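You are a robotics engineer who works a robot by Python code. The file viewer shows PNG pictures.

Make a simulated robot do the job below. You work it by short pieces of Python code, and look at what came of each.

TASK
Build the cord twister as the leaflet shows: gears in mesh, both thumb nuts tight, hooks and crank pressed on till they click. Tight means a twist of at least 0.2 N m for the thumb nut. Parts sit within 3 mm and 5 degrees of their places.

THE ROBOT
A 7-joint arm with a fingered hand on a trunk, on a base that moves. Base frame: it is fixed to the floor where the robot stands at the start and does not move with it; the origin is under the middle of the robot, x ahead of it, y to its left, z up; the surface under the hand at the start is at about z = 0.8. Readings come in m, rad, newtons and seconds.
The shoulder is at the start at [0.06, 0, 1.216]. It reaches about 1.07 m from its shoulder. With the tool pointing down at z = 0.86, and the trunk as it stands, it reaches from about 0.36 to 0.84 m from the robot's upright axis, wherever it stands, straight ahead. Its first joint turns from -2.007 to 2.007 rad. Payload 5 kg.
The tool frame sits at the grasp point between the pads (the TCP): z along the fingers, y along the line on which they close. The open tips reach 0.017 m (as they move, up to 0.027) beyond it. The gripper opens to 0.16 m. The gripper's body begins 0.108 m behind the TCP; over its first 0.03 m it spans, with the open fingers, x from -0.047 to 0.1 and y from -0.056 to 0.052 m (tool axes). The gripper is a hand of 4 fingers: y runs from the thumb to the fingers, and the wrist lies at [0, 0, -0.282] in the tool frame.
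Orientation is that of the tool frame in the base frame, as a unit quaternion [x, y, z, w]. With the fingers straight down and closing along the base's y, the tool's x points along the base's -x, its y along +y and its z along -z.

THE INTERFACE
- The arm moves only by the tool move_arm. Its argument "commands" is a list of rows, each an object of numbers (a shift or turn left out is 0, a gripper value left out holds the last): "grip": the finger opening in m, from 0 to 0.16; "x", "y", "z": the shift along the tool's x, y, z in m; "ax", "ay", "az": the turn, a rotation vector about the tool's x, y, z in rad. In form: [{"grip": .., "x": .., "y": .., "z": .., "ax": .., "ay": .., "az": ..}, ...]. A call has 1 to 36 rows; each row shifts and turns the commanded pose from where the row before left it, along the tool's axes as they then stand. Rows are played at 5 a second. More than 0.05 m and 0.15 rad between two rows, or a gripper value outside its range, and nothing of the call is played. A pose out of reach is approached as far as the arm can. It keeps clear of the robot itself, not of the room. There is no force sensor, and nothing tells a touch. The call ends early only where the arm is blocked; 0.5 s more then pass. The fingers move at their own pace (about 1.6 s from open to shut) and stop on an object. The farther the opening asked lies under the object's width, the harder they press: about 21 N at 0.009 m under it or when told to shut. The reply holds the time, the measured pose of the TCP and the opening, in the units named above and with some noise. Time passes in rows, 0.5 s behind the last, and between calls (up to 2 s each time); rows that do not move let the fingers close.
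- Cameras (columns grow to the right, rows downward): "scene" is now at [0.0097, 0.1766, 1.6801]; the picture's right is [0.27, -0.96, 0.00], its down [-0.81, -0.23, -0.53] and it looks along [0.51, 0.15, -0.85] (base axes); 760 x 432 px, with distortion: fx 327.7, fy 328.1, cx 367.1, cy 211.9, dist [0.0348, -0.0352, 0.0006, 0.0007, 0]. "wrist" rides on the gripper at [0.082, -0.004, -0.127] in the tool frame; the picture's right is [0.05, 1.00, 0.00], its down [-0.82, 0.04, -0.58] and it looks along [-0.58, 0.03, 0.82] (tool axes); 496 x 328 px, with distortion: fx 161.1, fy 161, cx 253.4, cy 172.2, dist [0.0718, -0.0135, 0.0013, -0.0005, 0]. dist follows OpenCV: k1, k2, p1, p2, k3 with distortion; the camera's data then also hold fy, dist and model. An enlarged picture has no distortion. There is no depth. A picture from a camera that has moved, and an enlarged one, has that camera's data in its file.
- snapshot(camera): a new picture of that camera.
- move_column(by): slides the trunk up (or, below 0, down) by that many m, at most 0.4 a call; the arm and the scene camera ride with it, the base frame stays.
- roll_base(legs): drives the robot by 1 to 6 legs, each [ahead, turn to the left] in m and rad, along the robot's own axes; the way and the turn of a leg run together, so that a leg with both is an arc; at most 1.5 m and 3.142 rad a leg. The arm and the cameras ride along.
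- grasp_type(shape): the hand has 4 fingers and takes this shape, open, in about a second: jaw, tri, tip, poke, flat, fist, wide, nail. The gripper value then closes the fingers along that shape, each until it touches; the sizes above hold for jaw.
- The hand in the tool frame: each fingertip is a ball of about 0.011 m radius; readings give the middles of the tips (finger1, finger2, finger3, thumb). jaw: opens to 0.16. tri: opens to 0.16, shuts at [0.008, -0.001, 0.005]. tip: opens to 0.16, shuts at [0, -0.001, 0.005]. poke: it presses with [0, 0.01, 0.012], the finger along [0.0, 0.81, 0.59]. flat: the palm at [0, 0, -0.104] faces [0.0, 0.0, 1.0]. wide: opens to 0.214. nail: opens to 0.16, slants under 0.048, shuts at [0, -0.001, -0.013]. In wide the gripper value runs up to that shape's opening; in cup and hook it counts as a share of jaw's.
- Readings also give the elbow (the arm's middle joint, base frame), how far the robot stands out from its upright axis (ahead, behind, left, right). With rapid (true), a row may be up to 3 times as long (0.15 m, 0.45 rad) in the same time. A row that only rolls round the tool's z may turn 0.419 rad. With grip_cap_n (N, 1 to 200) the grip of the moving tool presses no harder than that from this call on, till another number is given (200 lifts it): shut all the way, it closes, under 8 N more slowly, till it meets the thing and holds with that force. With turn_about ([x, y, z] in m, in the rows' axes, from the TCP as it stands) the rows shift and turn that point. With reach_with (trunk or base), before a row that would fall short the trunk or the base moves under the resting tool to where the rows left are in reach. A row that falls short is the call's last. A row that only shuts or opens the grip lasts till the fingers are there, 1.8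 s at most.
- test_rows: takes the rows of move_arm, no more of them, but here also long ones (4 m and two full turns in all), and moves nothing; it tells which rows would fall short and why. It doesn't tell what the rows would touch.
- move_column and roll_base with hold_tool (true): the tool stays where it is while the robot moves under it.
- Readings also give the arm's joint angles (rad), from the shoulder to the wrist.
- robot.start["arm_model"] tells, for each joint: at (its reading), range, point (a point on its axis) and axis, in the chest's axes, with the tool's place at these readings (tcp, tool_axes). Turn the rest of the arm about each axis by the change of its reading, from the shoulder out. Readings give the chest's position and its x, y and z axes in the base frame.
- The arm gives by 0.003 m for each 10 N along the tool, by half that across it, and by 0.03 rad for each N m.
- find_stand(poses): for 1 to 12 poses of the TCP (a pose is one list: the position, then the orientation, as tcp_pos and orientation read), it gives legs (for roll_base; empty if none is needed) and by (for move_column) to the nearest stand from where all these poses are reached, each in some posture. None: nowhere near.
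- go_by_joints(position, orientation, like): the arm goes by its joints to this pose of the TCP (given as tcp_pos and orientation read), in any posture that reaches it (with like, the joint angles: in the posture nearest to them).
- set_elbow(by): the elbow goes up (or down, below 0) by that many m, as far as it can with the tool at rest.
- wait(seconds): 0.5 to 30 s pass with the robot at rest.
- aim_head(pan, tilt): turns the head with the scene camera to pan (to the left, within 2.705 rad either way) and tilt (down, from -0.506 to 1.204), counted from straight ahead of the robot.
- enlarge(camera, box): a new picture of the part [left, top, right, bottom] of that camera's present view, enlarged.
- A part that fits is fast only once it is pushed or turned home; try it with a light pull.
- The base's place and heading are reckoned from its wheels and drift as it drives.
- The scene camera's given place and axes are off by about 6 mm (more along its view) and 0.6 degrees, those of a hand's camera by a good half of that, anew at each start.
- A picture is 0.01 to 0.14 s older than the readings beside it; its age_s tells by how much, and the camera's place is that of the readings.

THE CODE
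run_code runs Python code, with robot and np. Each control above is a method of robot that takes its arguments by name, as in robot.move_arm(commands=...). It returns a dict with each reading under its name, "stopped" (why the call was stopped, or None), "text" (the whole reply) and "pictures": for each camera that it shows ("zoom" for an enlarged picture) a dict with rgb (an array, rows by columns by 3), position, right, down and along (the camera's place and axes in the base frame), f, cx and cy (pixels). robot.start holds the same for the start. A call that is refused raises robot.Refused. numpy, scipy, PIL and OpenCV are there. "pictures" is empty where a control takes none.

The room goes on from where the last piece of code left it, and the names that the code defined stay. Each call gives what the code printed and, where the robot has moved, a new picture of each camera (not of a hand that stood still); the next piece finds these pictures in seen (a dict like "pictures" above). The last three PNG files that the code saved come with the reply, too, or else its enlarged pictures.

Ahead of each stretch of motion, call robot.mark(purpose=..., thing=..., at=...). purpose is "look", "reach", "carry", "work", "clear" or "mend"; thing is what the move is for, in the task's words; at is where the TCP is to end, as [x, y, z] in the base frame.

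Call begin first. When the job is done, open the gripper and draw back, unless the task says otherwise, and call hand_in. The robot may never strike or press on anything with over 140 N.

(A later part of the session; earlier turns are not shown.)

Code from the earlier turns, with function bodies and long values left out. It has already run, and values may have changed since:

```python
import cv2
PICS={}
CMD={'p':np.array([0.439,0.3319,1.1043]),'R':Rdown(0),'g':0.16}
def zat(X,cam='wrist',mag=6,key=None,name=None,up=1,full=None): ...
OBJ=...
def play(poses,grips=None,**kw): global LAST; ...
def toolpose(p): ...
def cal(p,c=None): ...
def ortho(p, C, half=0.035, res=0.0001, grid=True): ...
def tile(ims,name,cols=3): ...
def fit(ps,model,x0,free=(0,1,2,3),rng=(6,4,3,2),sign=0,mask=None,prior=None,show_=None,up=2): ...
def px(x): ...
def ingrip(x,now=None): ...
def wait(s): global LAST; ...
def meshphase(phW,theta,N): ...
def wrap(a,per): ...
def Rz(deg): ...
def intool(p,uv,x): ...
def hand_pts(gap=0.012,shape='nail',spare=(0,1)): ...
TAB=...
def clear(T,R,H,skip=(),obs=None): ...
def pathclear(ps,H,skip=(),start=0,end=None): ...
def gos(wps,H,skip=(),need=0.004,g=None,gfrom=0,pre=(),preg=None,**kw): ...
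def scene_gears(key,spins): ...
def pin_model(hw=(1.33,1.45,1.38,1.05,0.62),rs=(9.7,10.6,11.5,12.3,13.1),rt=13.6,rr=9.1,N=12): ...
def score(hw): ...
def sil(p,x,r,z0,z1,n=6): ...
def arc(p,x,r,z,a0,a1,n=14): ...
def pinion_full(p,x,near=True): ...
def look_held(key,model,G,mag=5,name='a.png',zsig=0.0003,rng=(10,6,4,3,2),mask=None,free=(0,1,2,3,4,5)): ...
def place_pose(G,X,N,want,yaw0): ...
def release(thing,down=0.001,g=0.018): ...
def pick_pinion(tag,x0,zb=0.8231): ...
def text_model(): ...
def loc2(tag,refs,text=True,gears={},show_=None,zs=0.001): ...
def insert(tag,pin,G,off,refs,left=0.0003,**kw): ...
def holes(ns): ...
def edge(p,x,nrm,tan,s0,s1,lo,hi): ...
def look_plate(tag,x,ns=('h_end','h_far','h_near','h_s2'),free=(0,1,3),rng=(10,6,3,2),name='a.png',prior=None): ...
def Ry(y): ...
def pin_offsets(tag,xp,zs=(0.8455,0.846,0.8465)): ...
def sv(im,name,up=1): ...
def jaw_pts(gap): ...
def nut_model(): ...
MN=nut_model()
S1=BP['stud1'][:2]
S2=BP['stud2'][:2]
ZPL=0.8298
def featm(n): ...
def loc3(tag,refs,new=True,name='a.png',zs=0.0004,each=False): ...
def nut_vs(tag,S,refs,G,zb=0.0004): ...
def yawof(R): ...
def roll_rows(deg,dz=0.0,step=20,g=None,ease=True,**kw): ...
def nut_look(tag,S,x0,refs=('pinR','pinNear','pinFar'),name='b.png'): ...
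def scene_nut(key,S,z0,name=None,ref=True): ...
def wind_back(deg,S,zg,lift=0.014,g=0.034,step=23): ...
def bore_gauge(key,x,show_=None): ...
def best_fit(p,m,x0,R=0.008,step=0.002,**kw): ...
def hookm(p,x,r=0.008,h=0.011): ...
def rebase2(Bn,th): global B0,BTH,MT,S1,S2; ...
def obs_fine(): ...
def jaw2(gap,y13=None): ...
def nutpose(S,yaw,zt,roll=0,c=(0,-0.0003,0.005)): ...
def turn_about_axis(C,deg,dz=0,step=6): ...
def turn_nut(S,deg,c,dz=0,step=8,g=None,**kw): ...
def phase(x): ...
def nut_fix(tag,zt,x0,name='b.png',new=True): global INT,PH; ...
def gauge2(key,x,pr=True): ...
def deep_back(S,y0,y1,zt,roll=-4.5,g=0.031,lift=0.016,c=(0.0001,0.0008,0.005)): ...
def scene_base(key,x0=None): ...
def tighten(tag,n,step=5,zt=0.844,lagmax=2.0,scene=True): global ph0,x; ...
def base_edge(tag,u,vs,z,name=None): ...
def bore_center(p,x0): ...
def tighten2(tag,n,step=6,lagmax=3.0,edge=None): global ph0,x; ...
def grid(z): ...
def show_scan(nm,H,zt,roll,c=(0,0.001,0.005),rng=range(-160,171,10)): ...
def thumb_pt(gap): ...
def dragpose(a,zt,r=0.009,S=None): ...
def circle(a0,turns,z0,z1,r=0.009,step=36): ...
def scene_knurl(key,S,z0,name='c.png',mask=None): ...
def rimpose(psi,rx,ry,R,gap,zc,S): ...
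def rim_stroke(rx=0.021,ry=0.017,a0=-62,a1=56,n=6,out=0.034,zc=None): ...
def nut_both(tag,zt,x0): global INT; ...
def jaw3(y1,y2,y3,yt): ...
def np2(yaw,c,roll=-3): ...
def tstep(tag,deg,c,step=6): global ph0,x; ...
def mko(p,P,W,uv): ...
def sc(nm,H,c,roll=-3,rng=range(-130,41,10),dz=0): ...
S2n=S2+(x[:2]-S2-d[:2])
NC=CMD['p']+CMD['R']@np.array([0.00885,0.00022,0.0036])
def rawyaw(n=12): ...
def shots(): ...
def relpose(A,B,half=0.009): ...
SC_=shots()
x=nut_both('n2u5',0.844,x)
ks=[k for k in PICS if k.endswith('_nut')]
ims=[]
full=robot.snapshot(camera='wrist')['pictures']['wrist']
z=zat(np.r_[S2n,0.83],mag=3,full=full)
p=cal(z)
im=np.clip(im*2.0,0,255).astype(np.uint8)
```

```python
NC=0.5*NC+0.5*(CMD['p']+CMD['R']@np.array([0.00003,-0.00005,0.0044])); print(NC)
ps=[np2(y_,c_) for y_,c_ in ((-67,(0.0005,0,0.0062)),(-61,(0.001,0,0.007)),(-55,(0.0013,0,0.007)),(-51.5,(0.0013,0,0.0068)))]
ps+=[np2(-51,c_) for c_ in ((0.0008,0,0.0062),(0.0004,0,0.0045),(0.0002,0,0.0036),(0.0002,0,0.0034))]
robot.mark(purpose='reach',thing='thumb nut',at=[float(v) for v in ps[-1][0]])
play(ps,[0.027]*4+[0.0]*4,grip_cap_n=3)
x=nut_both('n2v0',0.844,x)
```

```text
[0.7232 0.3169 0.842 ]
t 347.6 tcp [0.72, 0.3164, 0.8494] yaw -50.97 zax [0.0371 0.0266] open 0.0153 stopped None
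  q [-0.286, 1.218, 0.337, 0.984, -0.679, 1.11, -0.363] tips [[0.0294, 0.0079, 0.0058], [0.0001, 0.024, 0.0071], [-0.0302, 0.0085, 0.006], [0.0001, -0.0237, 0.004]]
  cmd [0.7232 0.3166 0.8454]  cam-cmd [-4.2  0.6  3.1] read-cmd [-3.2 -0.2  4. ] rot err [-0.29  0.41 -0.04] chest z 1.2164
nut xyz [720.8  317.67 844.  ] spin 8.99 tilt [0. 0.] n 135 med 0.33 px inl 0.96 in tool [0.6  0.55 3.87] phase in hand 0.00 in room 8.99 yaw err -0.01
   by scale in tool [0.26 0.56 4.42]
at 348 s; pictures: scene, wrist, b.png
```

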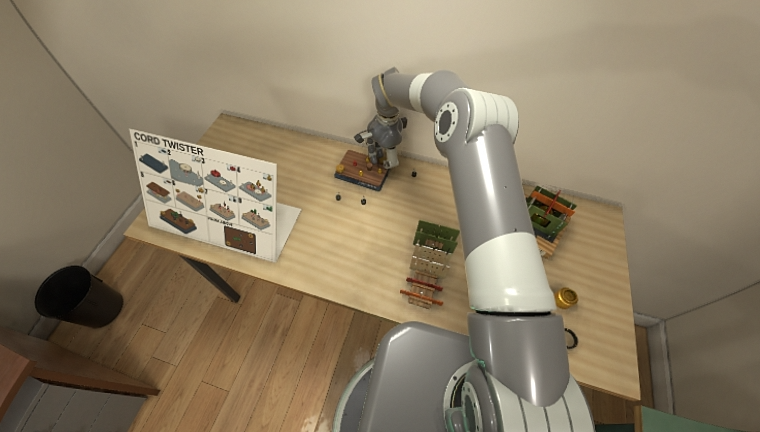

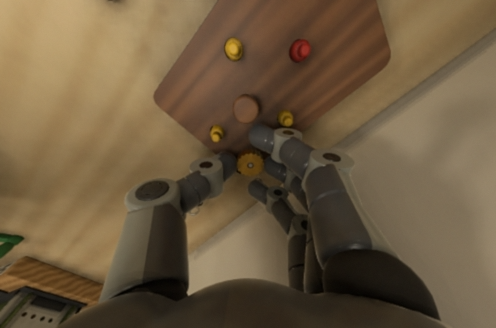

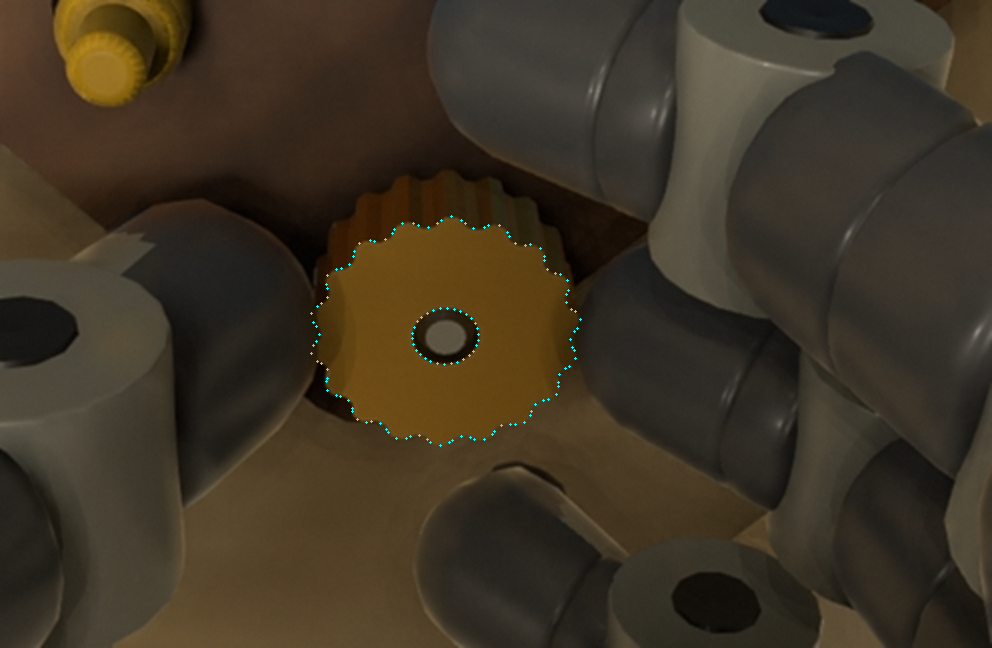

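```python
ps=[np2(-51,[0.0,yy,zz]) for yy,zz in ((0.0010,0.0031),(0.0025,0.0027),(0.004,0.0023),(0.0052,0.002),(0.0059,0.0018),(0.0060,0.0018),(0.0060,0.0018))]
robot.mark(purpose='work',thing='thumb nut',at=[float(v) for v in ps[-1][0]])
play(ps,None,grip_cap_n=200)
x=nut_both('n2v1',0.844,x); ph0=PH
S0=shots()
```

```text
t 349.1 tcp [0.7154, 0.3137, 0.8481] yaw -50.93 zax [0.0405 0.0338] open 0.0108 stopped None
  q [-0.276, 1.201, 0.339, 1.025, -0.674, 1.077, -0.346] tips [[0.0306, -0.0007, 0.0023], [-0.0004, 0.0263, 0.0069], [-0.0301, -0.0008, 0.0019], [0.0005, -0.0188, 0.0021]]
  cmd [0.7185 0.3131 0.8434]  cam-cmd [-3.   1.1  3.6] read-cmd [-3.1  0.6  4.7] rot err [-0.15  0.1   0.15] chest z 1.2164
nut xyz [720.04 317.31 844.  ] spin 8.79 tilt [0. 0.] n 107 med 0.45 px inl 0.88 in tool [0.5  5.03 2.58] phase in hand 19.67 in room 8.79 yaw err 0.12
   by scale in tool [-0.28  5.04  3.75]
at 349 s; pictures: scene, wrist, b.png
```

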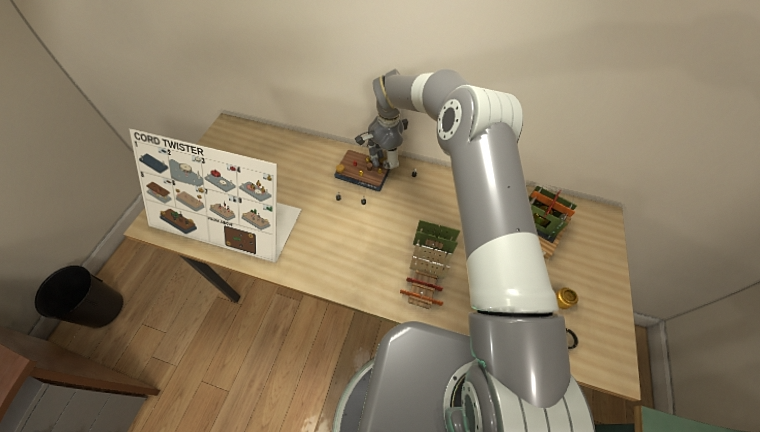

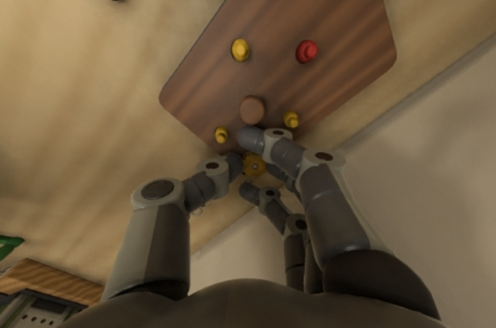

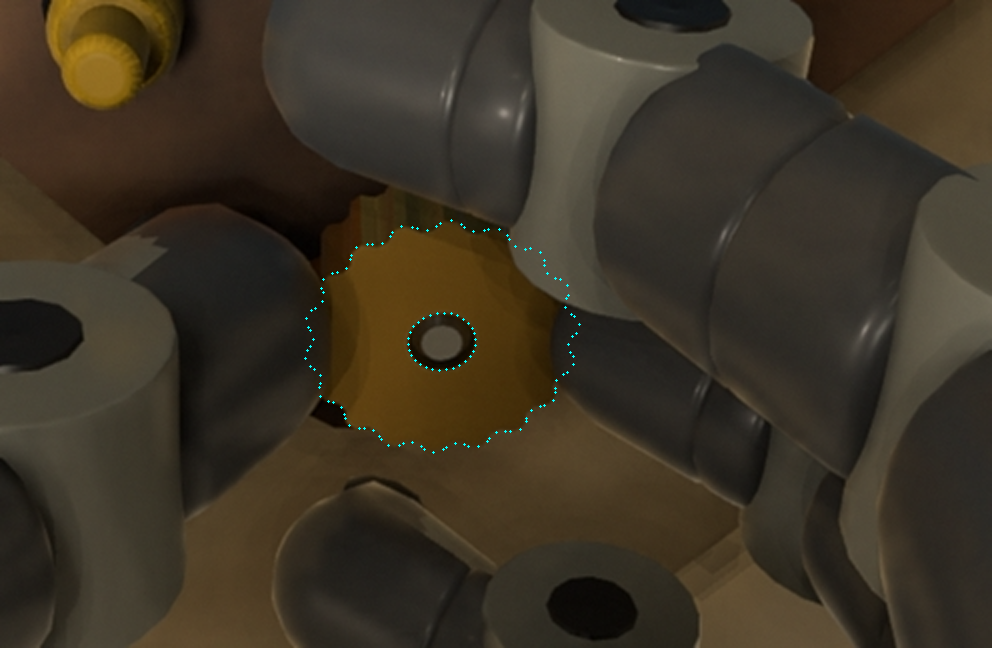

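```python
c=np.array([0.0,0.0058,0.0020])
tstep('n2v2',10,c,step=5)
S1_=shots(); relpose(S0,S1_)
```

```text
t 350.0 tcp [0.7154, 0.3152, 0.8475] yaw -60.98 zax [0.0512 0.0279] open 0.0106 stopped None
  q [-0.295, 1.19, 0.305, 1.037, -0.639, 1.056, -0.169] tips [[0.03, -0.002, 0.0027], [-0.0004, 0.0263, 0.0069], [-0.0301, -0.0008, 0.0019], [0.0005, -0.0188, 0.0021]]
  cmd [0.7181 0.314  0.8434]  cam-cmd [-1.7  0.9  3.3] read-cmd [-2.7  1.2  4.1] rot err [ 0.13 -0.19 -0.09] chest z 1.2164
nut xyz [720.69 317.79 844.  ] spin 3.95 tilt [0. 0.] n 113 med 0.32 px inl 0.77 in tool [0.65 4.99 2.31] phase in hand 4.99 in room 3.95 yaw err -0.04
   by scale in tool [-0.2   5.02  3.61]
   lag 5.32  read yaw err 0.02
[('red', 0.9), ('far', 0.87), ('knob', 0.98), ('h3', 0.74)] rms px 0.69 turn deg [ -0.586   1.057 -10.318] shift [-1.06  0.56  0.79]
at 350 s; pictures: scene, wrist, b.png
```

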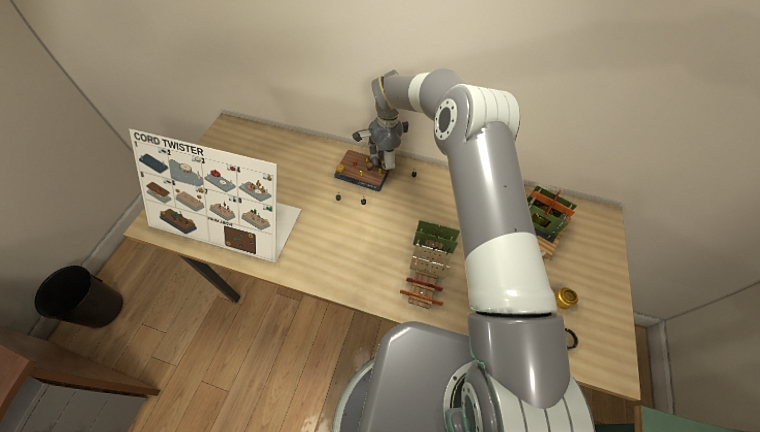

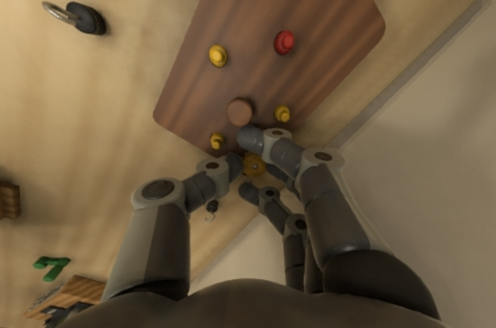

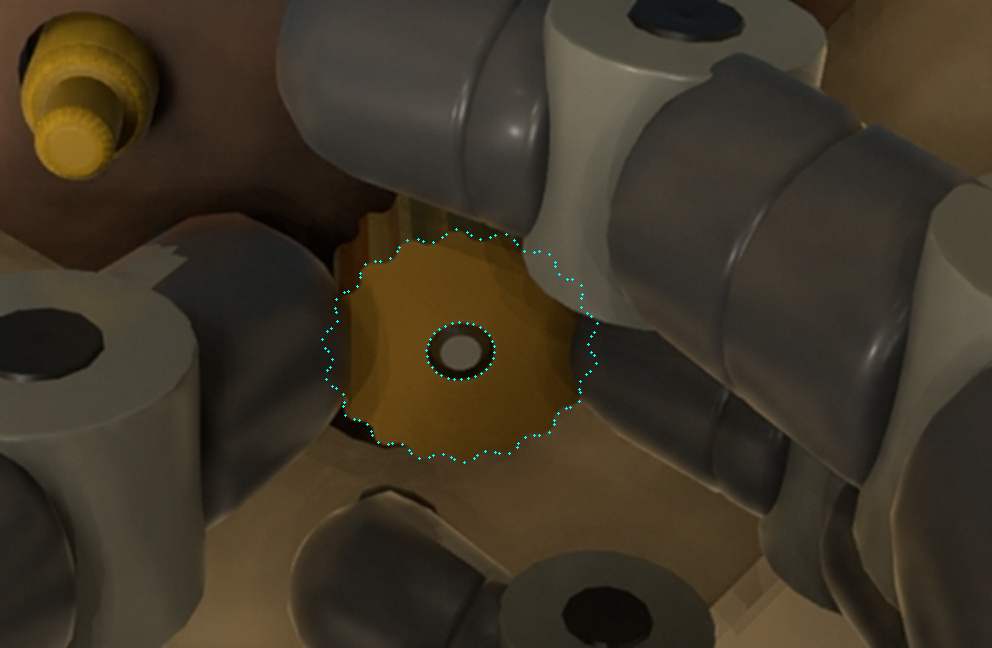

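```python
turn_nut(NC[:2],10.5,c,step=5.3)
SA=shots()
x=nut_both('n2v3',0.844,x); print('lag',wrap(PH-ph0-8,20)+8); ph0=PH
wait(0.5); SB=shots(); relpose(SA,SB)
x=nut_both('n2v4',0.844,x)
```

```text
t 350.9 tcp [0.715, 0.3151, 0.847] yaw -71.35 zax [0.0458 0.009 ] open 0.0105 stopped None
  q [-0.325, 1.192, 0.262, 1.025, -0.609, 1.068, -0.003] tips [[0.0303, -0.0027, 0.0017], [-0.0004, 0.0263, 0.0069], [-0.0301, -0.0008, 0.0019], [-0.0004, -0.0165, 0.0018]]
  cmd [0.7176 0.315  0.8434]  cam-cmd [-1.4  0.3  4.1] read-cmd [-2.6  0.1  3.6] rot err [-0.36 -0.01  0.17] chest z 1.2164
nut xyz [721.02 318.37 844.  ] spin 1.98 tilt [0. 0.] n 110 med 0.28 px inl 0.90 in tool [1.54 5.47 2.39] phase in hand 13.31 in room 1.98 yaw err 0.17
   by scale in tool [1.04 5.5  3.12]
lag 8.320363980487627
t 351.4 tcp [0.715, 0.3165, 0.8481] yaw -71.35 zax [0.047  0.0106] open 0.0088 stopped None
  q [-0.325, 1.192, 0.262, 1.025, -0.609, 1.07, -0.002] tips [[0.0303, -0.0027, 0.0017], [0.0001, 0.0273, 0.0077], [-0.0301, -0.0013, 0.001], [0.0006, -0.0172, 0.0033]]
  cmd [0.7176 0.315  0.8434]  cam-cmd [-1.7  0.1  4.4] read-cmd [-2.6  1.5  4.7] rot err [-0.4   0.01  0.12] chest z 1.2165
[('red', 0.99), ('near', 1.0), ('far', 1.0), ('knob', 1.0), ('h2', 0.99), ('h3', 1.0), ('crank', 1.0)] rms px 0.15 turn deg [-0.155  0.061 -0.09 ] shift [-0.29  0.06  0.3 ]
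nut xyz [721.25 318.65 844.  ] spin 2.31 tilt [0. 0.] n 106 med 0.25 px inl 0.87 in tool [1.27 5.71 2.9 ] phase in hand 13.67 in room 2.31 yaw err 0.14
   by scale in tool [0.86 5.72 3.52]
at 351 s; pictures: scene, wrist, b.png
```

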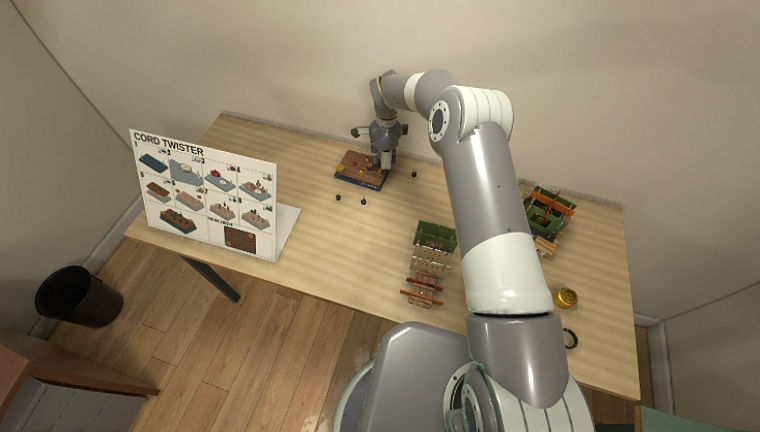

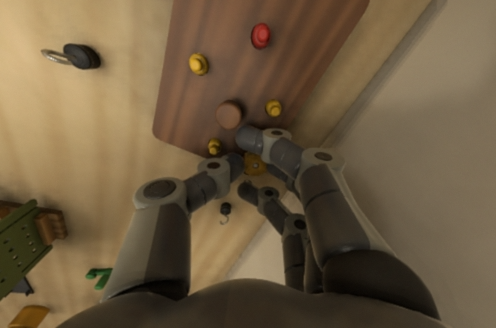

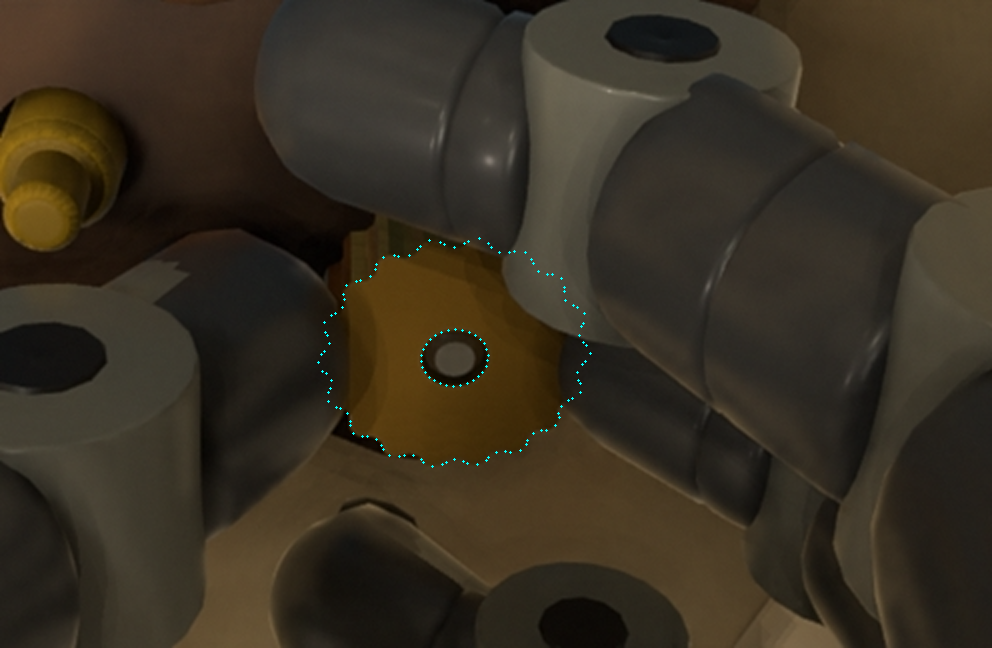

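```python
relpose(SC_,SA); print('cmd diff',yawof(CMD['R'])+70.6)
yw=yawof(CMD['R']); ps=[np2(yw,[0.0,yy,zz]) for yy,zz in ((0.004,0.0028),(0.0015,0.004),(0.0,0.005))]
robot.mark(purpose='clear',thing='thumb nut',at=[float(v) for v in ps[-1][0]])
play(ps,[0.028]*3,grip_cap_n=8)
SD=shots(); relpose(SA,SD); relpose(SC_,SD)
x=nut_both('n2v5',0.844,x); h=gauge2('Wn2v5_nut',x)
zb=zat(OBJ['base'],cam='scene',key='Sn2v5_base',name='c.png',up=1.5); xs=scene_base('Sn2v5_base')
```

```text
[('red', 0.96), ('near', 0.99), ('far', 0.95), ('knob', 0.99), ('h2', 0.98), ('h3', 0.99), ('crank', 1.0)] rms px 0.28 turn deg [-0.063 -0.113 -0.676] shift [-4.62 -2.88 -1.82]
cmd diff -0.9000000000000057
t 352.5 tcp [0.718, 0.3177, 0.8483] yaw -71.35 zax [0.0442 0.0101] open 0.0333 stopped None
  q [-0.328, 1.206, 0.26, 0.988, -0.611, 1.098, -0.019] tips [[0.0304, 0.0194, 0.0055], [0.0006, 0.0295, 0.0079], [-0.0302, 0.0205, 0.005], [-0.0003, -0.0308, 0.0036]]
  cmd [0.723  0.3168 0.847 ]  cam-cmd [-2.9  0.8  1.7] read-cmd [-5.   0.9  1.3] rot err [-0.4   0.28  0.14] chest z 1.2164
[('red', 0.95), ('near', 0.98), ('far', 0.95), ('knob', 0.98), ('h2', 0.96), ('h3', 0.99), ('crank', 1.0)] rms px 0.48 turn deg [-0.231  0.154 -0.119] shift [4.25 2.15 1.46]
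[('red', 0.99), ('near', 0.99), ('far', 0.99), ('knob', 1.0), ('h2', 0.99), ('h3', 1.0), ('crank', 1.0)] rms px 0.20 turn deg [-0.277  0.051 -0.797] shift [-0.36 -0.71 -0.26]
nut xyz [720.65 318.29 844.  ] spin 2.25 tilt [0. 0.] n 136 med 0.24 px inl 0.96 in tool [0.73 0.52 4.06] phase in hand 13.60 in room 2.25 yaw err 0.15
   by scale in tool [0.57 0.51 4.32]
  Wn2v5_nut: nut top above stud -0.21 mm (r 2.01 err 0.018 lateral 0.01)
scene: base [684.35 356.36] spin -0.17 text centre [631.23 346.58] n 217 med 0.19 px inl 0.89
at 352 s; pictures: scene, wrist, b.png, c.png
```

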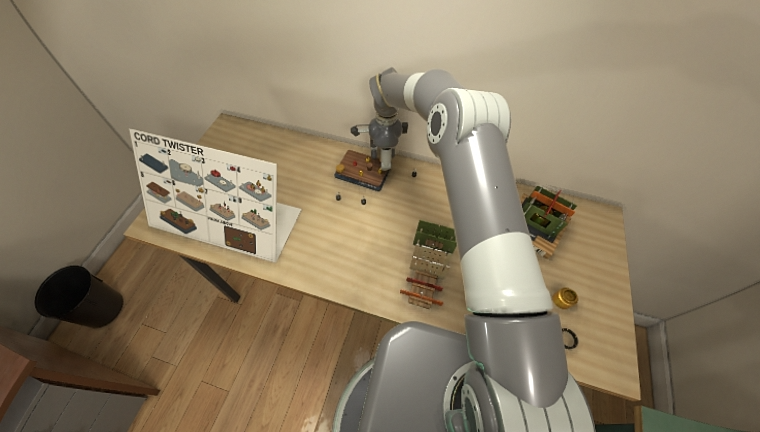

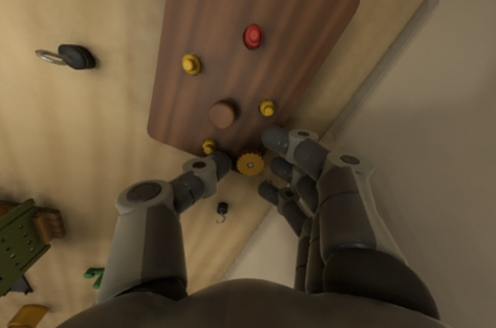

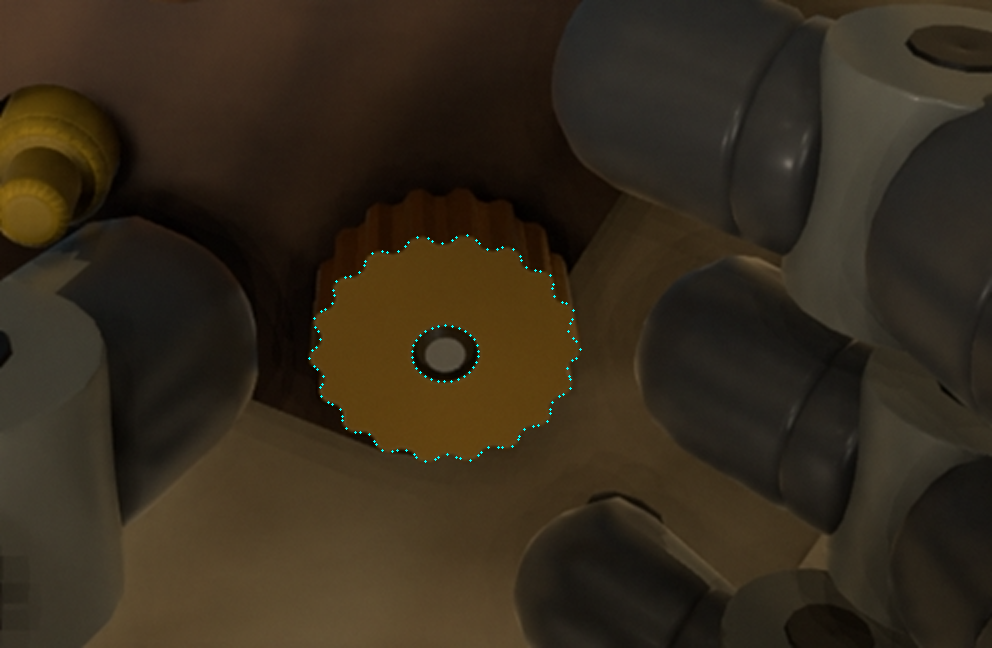

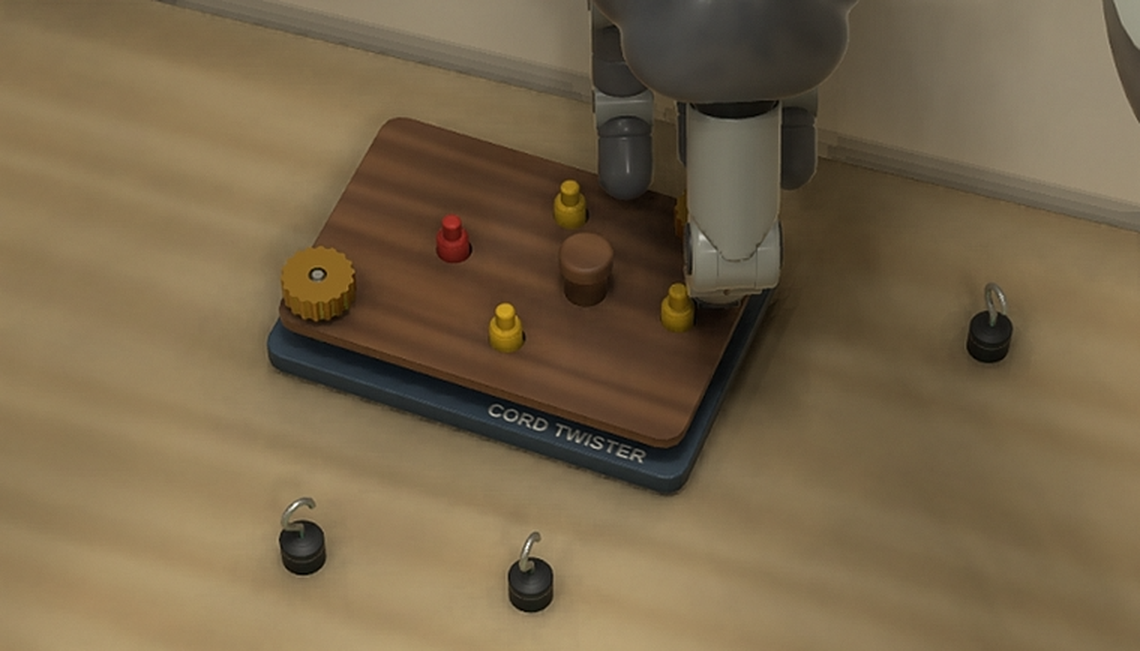

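```python
rg=range(-80,61,10)
for xx in (0.004,0.008,0.012,0.015):
    sc('x=%.0f open'%(xx*1000),jaw3(0.0245,0.0245,0.0245,-0.027),(xx,0.0,0.0035),rng=rg,dz=0.003)
sc('x=15 open22',jaw3(0.0225,0.0225,0.0225,-0.0245),(0.015,0.0,0.003),rng=rg)
sc('x=15 touch',jaw3(0.019,0.019,0.01,-0.021),(0.015,0.0,0.003),rng=rg)
sc('x=15 squeezed',jaw3(0.016,0.018,-0.002,-0.015),(0.015,0.002,0.003),rng=rg)
sc('x=15 wedged',jaw3(0.011,0.018,-0.002,-0.010),(0.015,0.002,0.003),rng=rg)
def sc1(nm,H,c,roll=-3,rng=range(-280,111,15),dz=0):
    print(nm,' '.join('%d:%.0f%s'%(y,c_[0]*1000,'' if c_[0]>0.003 else '('+c_[1]+')') for y in rng for c_ in [clear(*nutpose(S1,y,0.844+dz,roll,c),H,skip=('stud1',),obs=obs_fine())]))
TAB['stud2']=np.r_[S2n,0.0135,0.844]
sc1('nut1 open',jaw3(0.0245,0.0245,0.0245,-0.027),(0.015,0.0,0.003))
sc1('nut1 squeezed',jaw3(0.014,0.018,-0.002,-0.013),(0.015,0.002,0.003))
```

```text
x=4 open -80:-0(pinEnd_top) -70:3(wall) -60:2(wall) -50:3(pinFar_top) -40:-0(pinFar_top) -30:0(pinFar_top) -20:1(knob) -10:-4(knob) 0:-7(knob) 10:-7(knob) 20:-4(knob) 30:-5(pinEnd_top) 40:-9(pinEnd_top) 50:-8(pinEnd_top) 60:-4(pinFar_top)
x=8 open -80:3(pinEnd_top) -70:1(wall) -60:-0(wall) -50:0(wall) -40:3 -30:2(pinFar_top) -20:3 -10:0(knob) 0:-4(knob) 10:-5(knob) 20:-4(knob) 30:-1(pinEnd_top) 40:-5(pinEnd_top) 50:-7(pinEnd_top) 60:-7(pinFar_top)
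x=12 open -80:4 -70:-0(wall) -60:-2(wall) -50:-2(wall) -40:-0(wall) -30:4 -20:3 -10:4 0:-0(knob) 10:-3(knob) 20:-4(knob) 30:-1(knob) 40:-1(pinEnd_top) 50:-5(pinEnd_top) 60:-9(pinFar_top)
x=15 open -80:3 -70:-1(wall) -60:-4(wall) -50:-4(wall) -40:-3(wall) -30:1(wall) -20:4 -10:5 0:3(knob) 10:-1(knob) 20:-3(knob) 30:-2(knob) 40:1(knob) 50:-2(pinEnd_top) 60:-9(pinFar_top)
x=15 open22 -80:4 -70:-1(wall) -60:-3(wall) -50:-4(wall) -40:-2(wall) -30:2(wall) -20:3 -10:4 0:2(knob) 10:-2(knob) 20:-4(knob) 30:-3(knob) 40:0(knob) 50:-3(pinFar_top) 60:-10(pinFar_top)
x=15 touch -80:9 -70:4 -60:1(wall) -50:-0(wall) -40:1(wall) -30:4 -20:5 -10:7 0:3(knob) 10:-0(knob) 20:-2(knob) 30:-1(knob) 40:2(pinEnd_top) 50:-2(pinEnd_top) 60:-3(pinEnd_top)
x=15 squeezed -80:12 -70:10 -60:7 -50:5 -40:5 -30:7 -20:9 -10:8 0:4 10:2(knob) 20:2(knob) 30:3(knob) 40:3(pinEnd_top) 50:1(pinEnd_top) 60:-0(wall)
x=15 wedged -80:14 -70:10 -60:7 -50:5 -40:5 -30:7 -20:10 -10:8 0:6 10:5 20:4 30:4 40:4 50:3 60:1(wall)
nut1 open -280:31 -265:37 -250:34 -235:28 -220:21 -205:16 -190:12 -175:6 -160:3(red_top) -145:6 -130:1(pinNear_top) -115:3(red_top) -100:2(red_top) -85:-9(red_top) -70:-8(red_top) -55:3 -40:16 -25:12 -10:9 5:3 20:-1(red_top) 35:3(red_top) 50:11 65:22 80:31 95:37 110:34
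nut1 squeezed -280:34 -265:35 -250:30 -235:26 -220:22 -205:19 -190:15 -175:12 -160:11 -145:14 -130:11 -115:8 -100:10 -85:8 -70:1(red_top) -55:-5(red_top) -40:-7(red) -25:1(red) -10:12 5:9 20:8 35:11 50:18 65:26 80:34 95:35 110:30
at 352 s; pictures: none, as the robot has not moved
```

```python
NC=0.5*NC+0.5*(CMD['p']+CMD['R']@np.array([0.00065,0.0005,0.0042])); print(NC)
ys=[-68,-60,-52,-44,-36,-28,-20,-12,-6,-3]; xs_=[1.5,3.5,5.5,8,10,12,13.8,14.8,15,15]; zs_=[7,8,8,8,8,8,8,7,6,5.5]
ps=[np2(y_,(x_/1000,-0.0005,z_/1000)) for y_,x_,z_ in zip(ys,xs_,zs_)]
robot.mark(purpose='reach',thing='thumb nut',at=[float(v) for v in ps[-1][0]])
play(ps,[0.028]*4+[0.024]*6,grip_cap_n=8)
x=nut_both('n2w0',0.844,x)
```

```text
[0.7233 0.3173 0.8424]
t 355.0 tcp [0.7355, 0.3153, 0.8508] yaw -2.99 zax [-0.0028  0.0461] open 0.0263 stopped None
  q [-0.244, 1.302, 0.445, 0.831, -0.789, 1.25, -1.278] tips [[0.0298, 0.0238, 0.006], [0.0001, 0.0233, 0.0065], [-0.0302, 0.0229, 0.006], [-0.0001, -0.0246, 0.0037]]
  cmd [0.7383 0.3167 0.8479]  cam-cmd [-2.2  0.8  1.9] read-cmd [-2.8 -1.4  2.9] rot err [-0.25  0.24  0.14] chest z 1.2164
nut xyz [721.18 317.06 844.  ] spin 2.16 tilt [0. 0.] n 138 med 0.23 px inl 1.00 in tool [15.39 -0.47  5.6 ] phase in hand 5.09 in room 2.16 yaw err 0.08
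   by scale in tool [15.31 -0.46  5.77]
at 355 s; pictures: scene, wrist, b.png
```

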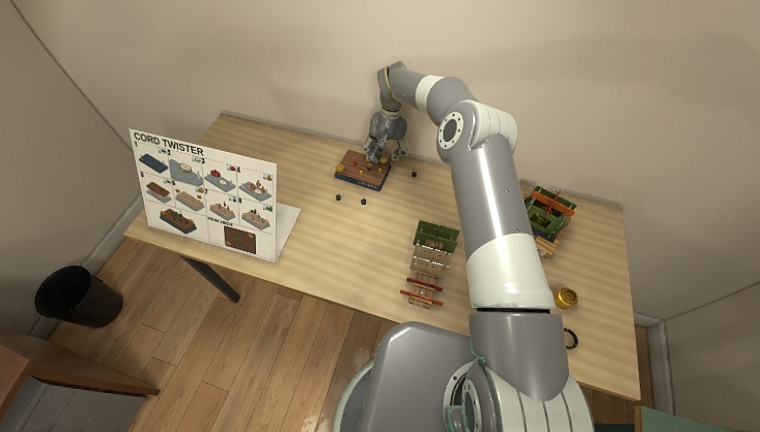

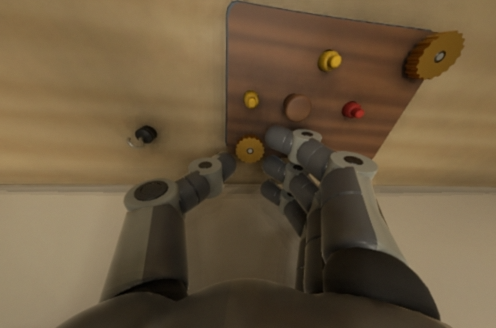

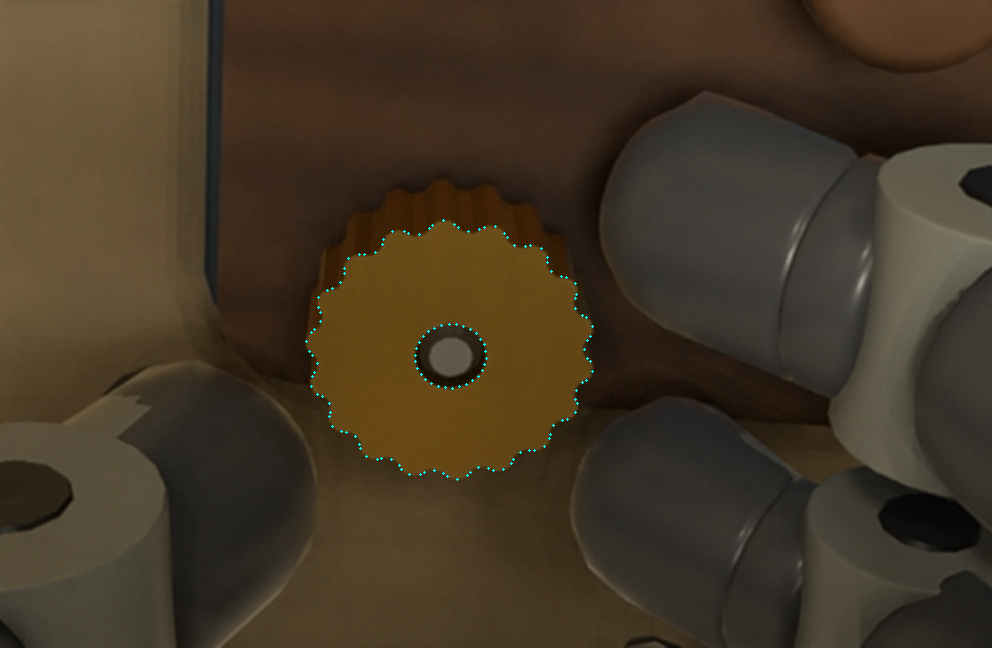

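```python
ps=[np2(-3,(0.0147,-0.0005,z_)) for z_ in (0.0045,0.0034,0.0028,0.0026,0.0026)]
robot.mark(purpose='work',thing='thumb nut',at=[float(v) for v in ps[-1][0]])
play(ps,[0.0]*5,grip_cap_n=8)
x=nut_both('n2w1',0.844,x)
```

```text
t 356.4 tcp [0.7361, 0.3172, 0.8482] yaw -2.99 zax [-0.0028  0.0461] open 0.0142 stopped None
  q [-0.246, 1.307, 0.443, 0.831, -0.787, 1.246, -1.272] tips [[0.0303, 0.0143, 0.0072], [-0.0002, 0.0178, 0.006], [-0.0302, 0.0096, 0.0059], [0.0002, -0.0231, 0.0038]]
  cmd [0.738  0.3169 0.845 ]  cam-cmd [-2.7  0.7  2.4] read-cmd [-1.9  0.3  3.2] rot err [-0.29  0.19  0.08] chest z 1.2164
nut xyz [722.1  316.58 844.  ] spin 2.27 tilt [0. 0.] n 137 med 0.20 px inl 0.96 in tool [14.27 -1.53  2.91] phase in hand 5.22 in room 2.27 yaw err 0.05
   by scale in tool [14.23 -1.53  3.  ]
at 356 s; pictures: scene, wrist, b.png
```

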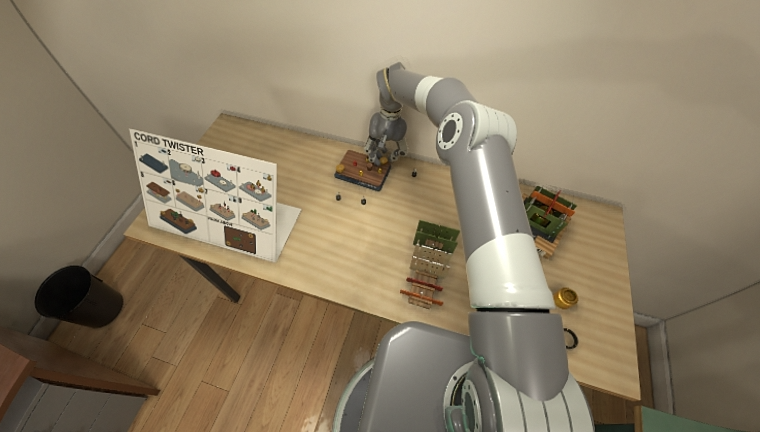

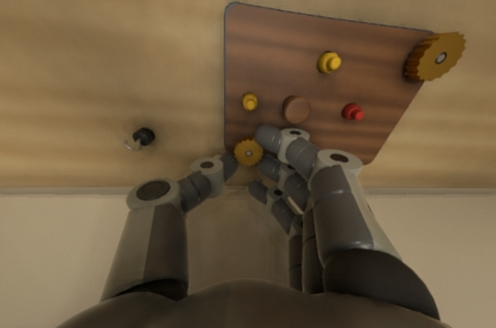

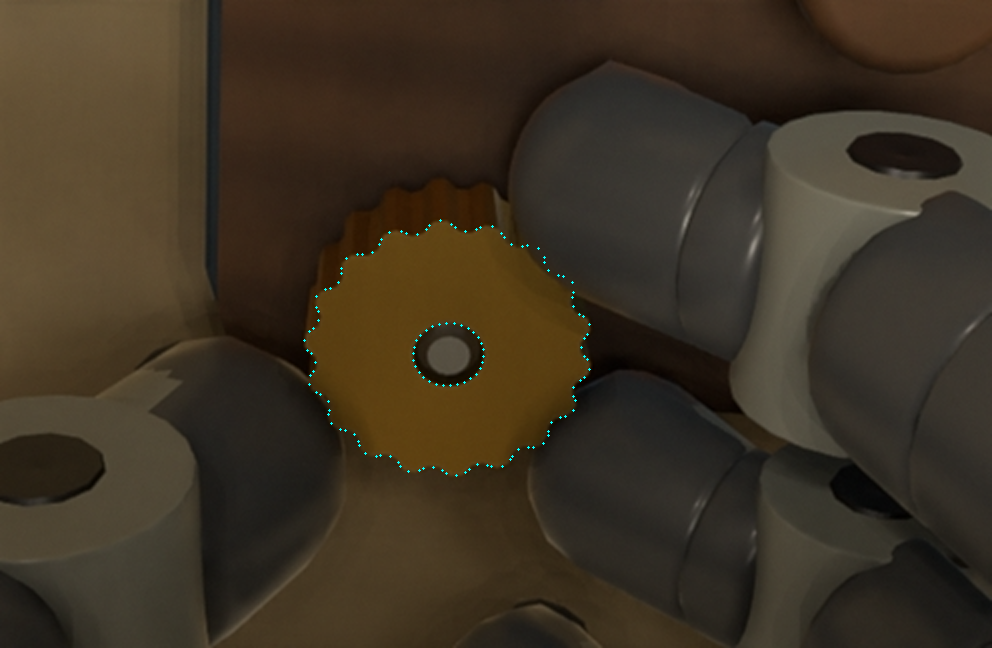

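```python
ph0=PH
ps=[np2(-3,(0.0147,y_,0.0025)) for y_ in (0.0,0.0005,0.001,0.001)]+[np2(y_,(0.0147,0.001,0.0025)) for y_ in (-8,-13)]
play(ps,None,grip_cap_n=200)
def nut_occ(tag):
    """nut fit that ignores the parts hidden by fingers"""
    global x,PH,INT,ph0
    z=zat(x[:3],key='W%s_nut'%tag,mag=5); p=cal(z); t,R=toolpose(z); best=None
    X0=t+R@INT
    for d in ([0,0],[2,0],[-2,0],[0,2],[0,-2]):
        for s in (0,5,10,15):
            try:
                y=np.r_[X0+R@np.r_[d,0]/1000,np.radians(s),0,0]; y[2]=0.844
                y,i=fit(p,MN,y,free=(0,1,3),rng=(7,5,3),mask=mko); y,i=fit(p,MN,y,free=(0,1,3),rng=(2,2),mask=mko); s_=float(i.split()[-1])*int(i.split()[1])
            except Exception: continue
            if best is None or s_>best[0]: best=(s_,y,i)
    ims=[]; x,i=fit(p,MN,best[1],free=(0,1,3),rng=(2,),mask=mko,show_=ims); tile(ims,'b.png',1)
    PH=(np.degrees(x[3])-yawof(R))%20; INT=ingrip(x,(t,R))[0]
    print('nut',px(x),i,'in tool',(INT*1000).round(2),'in hand %.2f'%PH,'lag %.2f'%(wrap(PH-ph0-6,20)+6),'room %.2f'%(np.degrees(x[3])%20),'yaw err %.2f'%wrap(yawof(R)-yawof(CMD['R']),360)); ph0=PH
INT=np.array([0.0147,0.001,0.003]); nut_occ('n2w2')
```

```text
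t 358.2 tcp [0.734, 0.3137, 0.8469] yaw -12.63 zax [0.011 0.045] open 0.011 stopped None
  q [-0.248, 1.283, 0.417, 0.874, -0.759, 1.204, -1.087] tips [[0.03, 0.0118, 0.0068], [-0.0009, 0.0176, 0.0062], [-0.03, -0.0002, 0.0019], [-0.0004, -0.0196, 0.0028]]
  cmd [0.7374 0.3129 0.8448]  cam-cmd [-3.5  0.7  3. ] read-cmd [-3.4  0.8  2.1] rot err [-0.52  0.11  0.5 ] chest z 1.2164
nut xyz [721.36 316.95 844.  ] spin 2.16 tilt [0. 0.] n 105 med 0.30 px inl 0.96 in tool [14.08  0.36  2.63] in hand 14.72 lag 9.50 room 2.16 yaw err 0.44
at 358 s; pictures: scene, wrist, b.png
```

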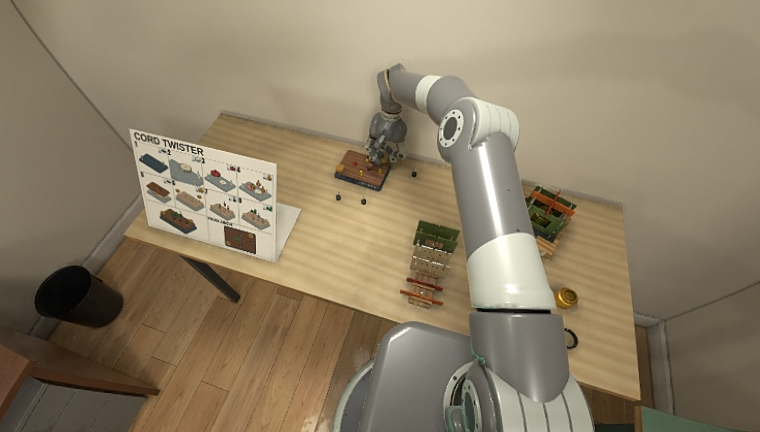

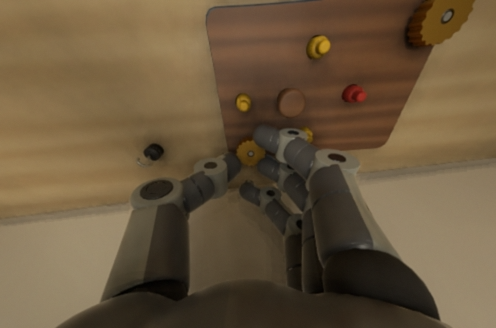

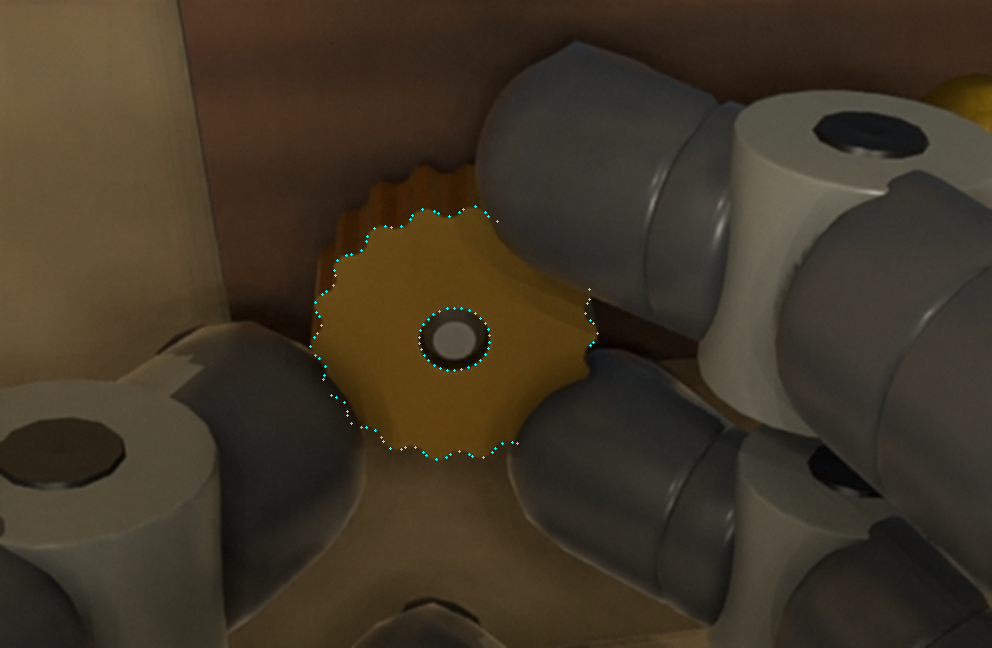

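```python
c=np.array([0.0147,0.0005,0.0025])
turn_nut(NC[:2],10,c,step=5)
nut_occ('n2w3')
zb=zat(OBJ['base'],cam='scene',key='Sn2w3_base',name='c.png',up=1.5); xs=scene_base('Sn2w3_base')
```

```text
t 358.9 tcp [0.7324, 0.3122, 0.8469] yaw -22.37 zax [0.0179 0.0392] open 0.0108 stopped None
  q [-0.244, 1.276, 0.419, 0.895, -0.764, 1.187, -0.902] tips [[0.0303, 0.0114, 0.0064], [-0.0003, 0.0184, 0.0058], [-0.03, -0.0002, 0.0019], [-0.0004, -0.0196, 0.0028]]
  cmd [0.7366 0.3109 0.8448]  cam-cmd [-3.2  1.   3. ] read-cmd [-4.2  1.3  2.1] rot err [-0.56  0.05  0.73] chest z 1.2159
nut xyz [721.67 317.03 844.  ] spin 1.07 tilt [0. 0.] n 102 med 0.25 px inl 0.95 in tool [13.47  0.1   2.57] in hand 3.38 lag 8.66 room 1.07 yaw err 0.69
scene: base [683.37 356.44] spin -0.15 text centre [630.25 346.64] n 214 med 0.18 px inl 0.90
at 359 s; pictures: scene, wrist, b.png, c.png
```

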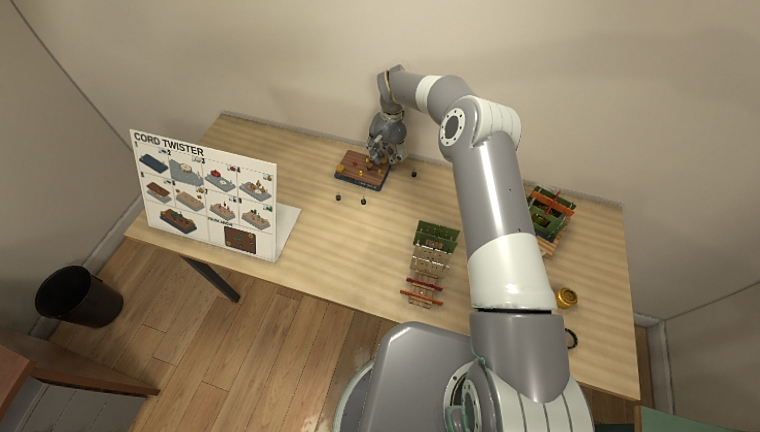

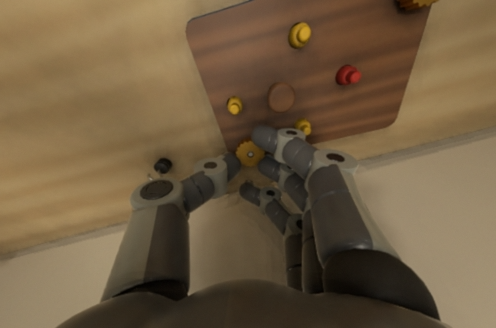

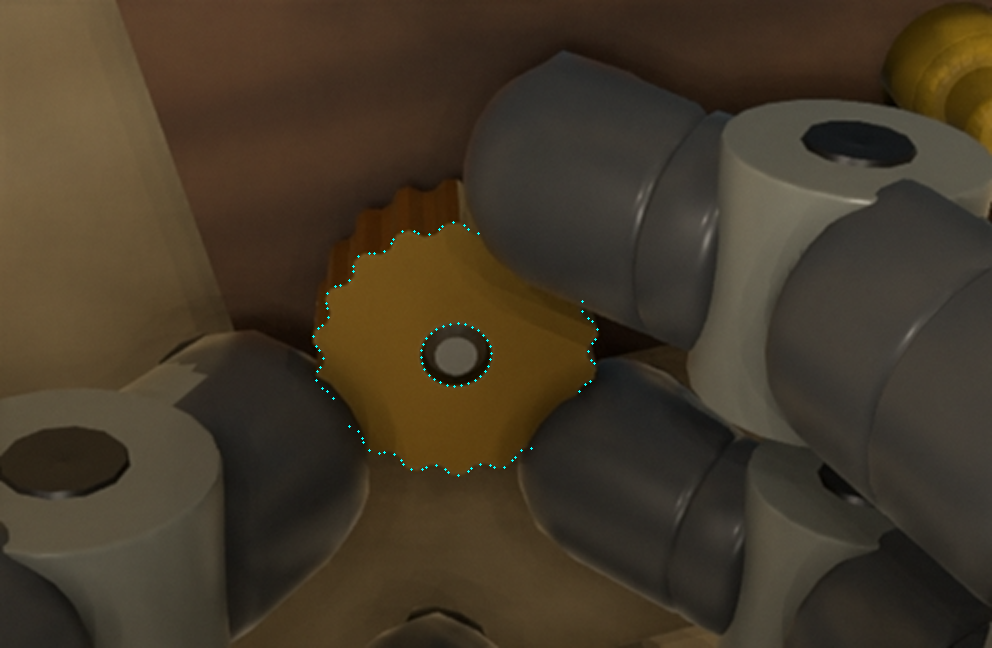

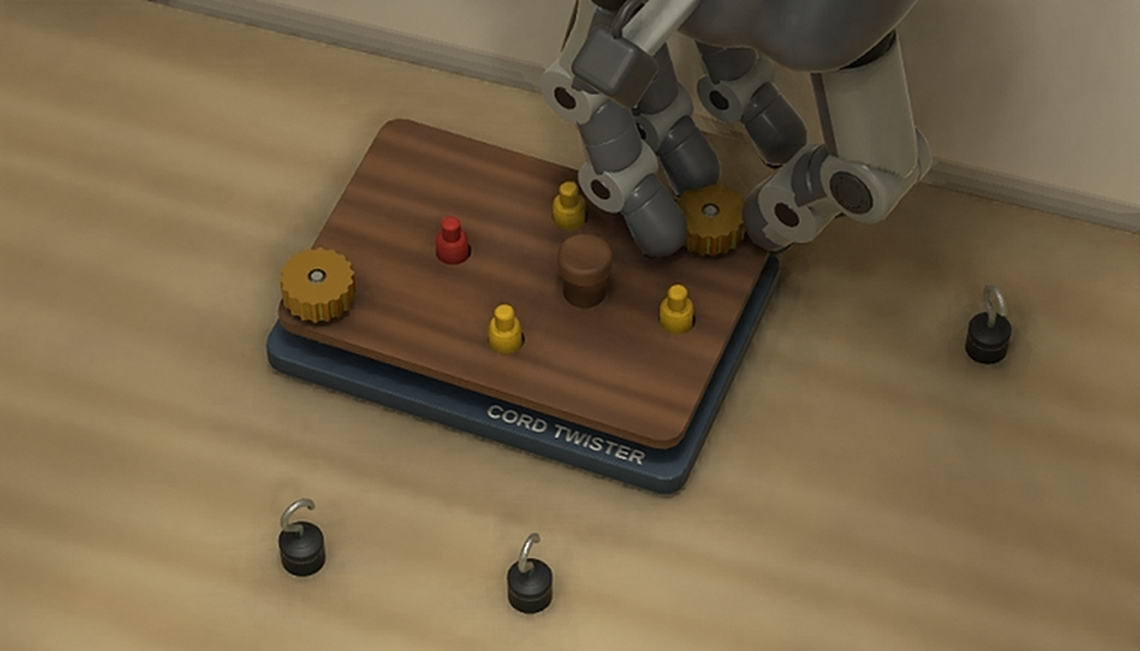

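```python
turn_nut(NC[:2],16,c,step=8)
SA=shots()
nut_occ('n2w4')
zb=zat(OBJ['base'],cam='scene',key='Sn2w4_base',name='c.png',up=1.5); xs=scene_base('Sn2w4_base')
```

```text
t 359.7 tcp [0.7293, 0.3097, 0.8474] yaw -38.06 zax [0.0256 0.025 ] open 0.0107 stopped None
  q [-0.264, 1.253, 0.368, 0.927, -0.721, 1.159, -0.621] tips [[0.0305, 0.0102, 0.0057], [0.0003, 0.0186, 0.0068], [-0.03, -0.0002, 0.0019], [-0.0004, -0.0212, 0.0039]]
  cmd [0.7344 0.3075 0.8448]  cam-cmd [-4.9  2.1  1.4] read-cmd [-5.1  2.2  2.6] rot err [-0.95  0.24  1.04] chest z 1.2159
nut xyz [721.54 317.62 844.  ] spin -2.81 tilt [0. 0.] n 104 med 0.29 px inl 0.93 in tool [12.66  0.92  2.18] in hand 15.19 lag 11.82 room 17.19 yaw err 1.00
scene: base [683.73 355.88] spin -0.22 text centre [630.6  346.14] n 215 med 0.18 px inl 0.92
at 360 s; pictures: scene, wrist, b.png, c.png
```

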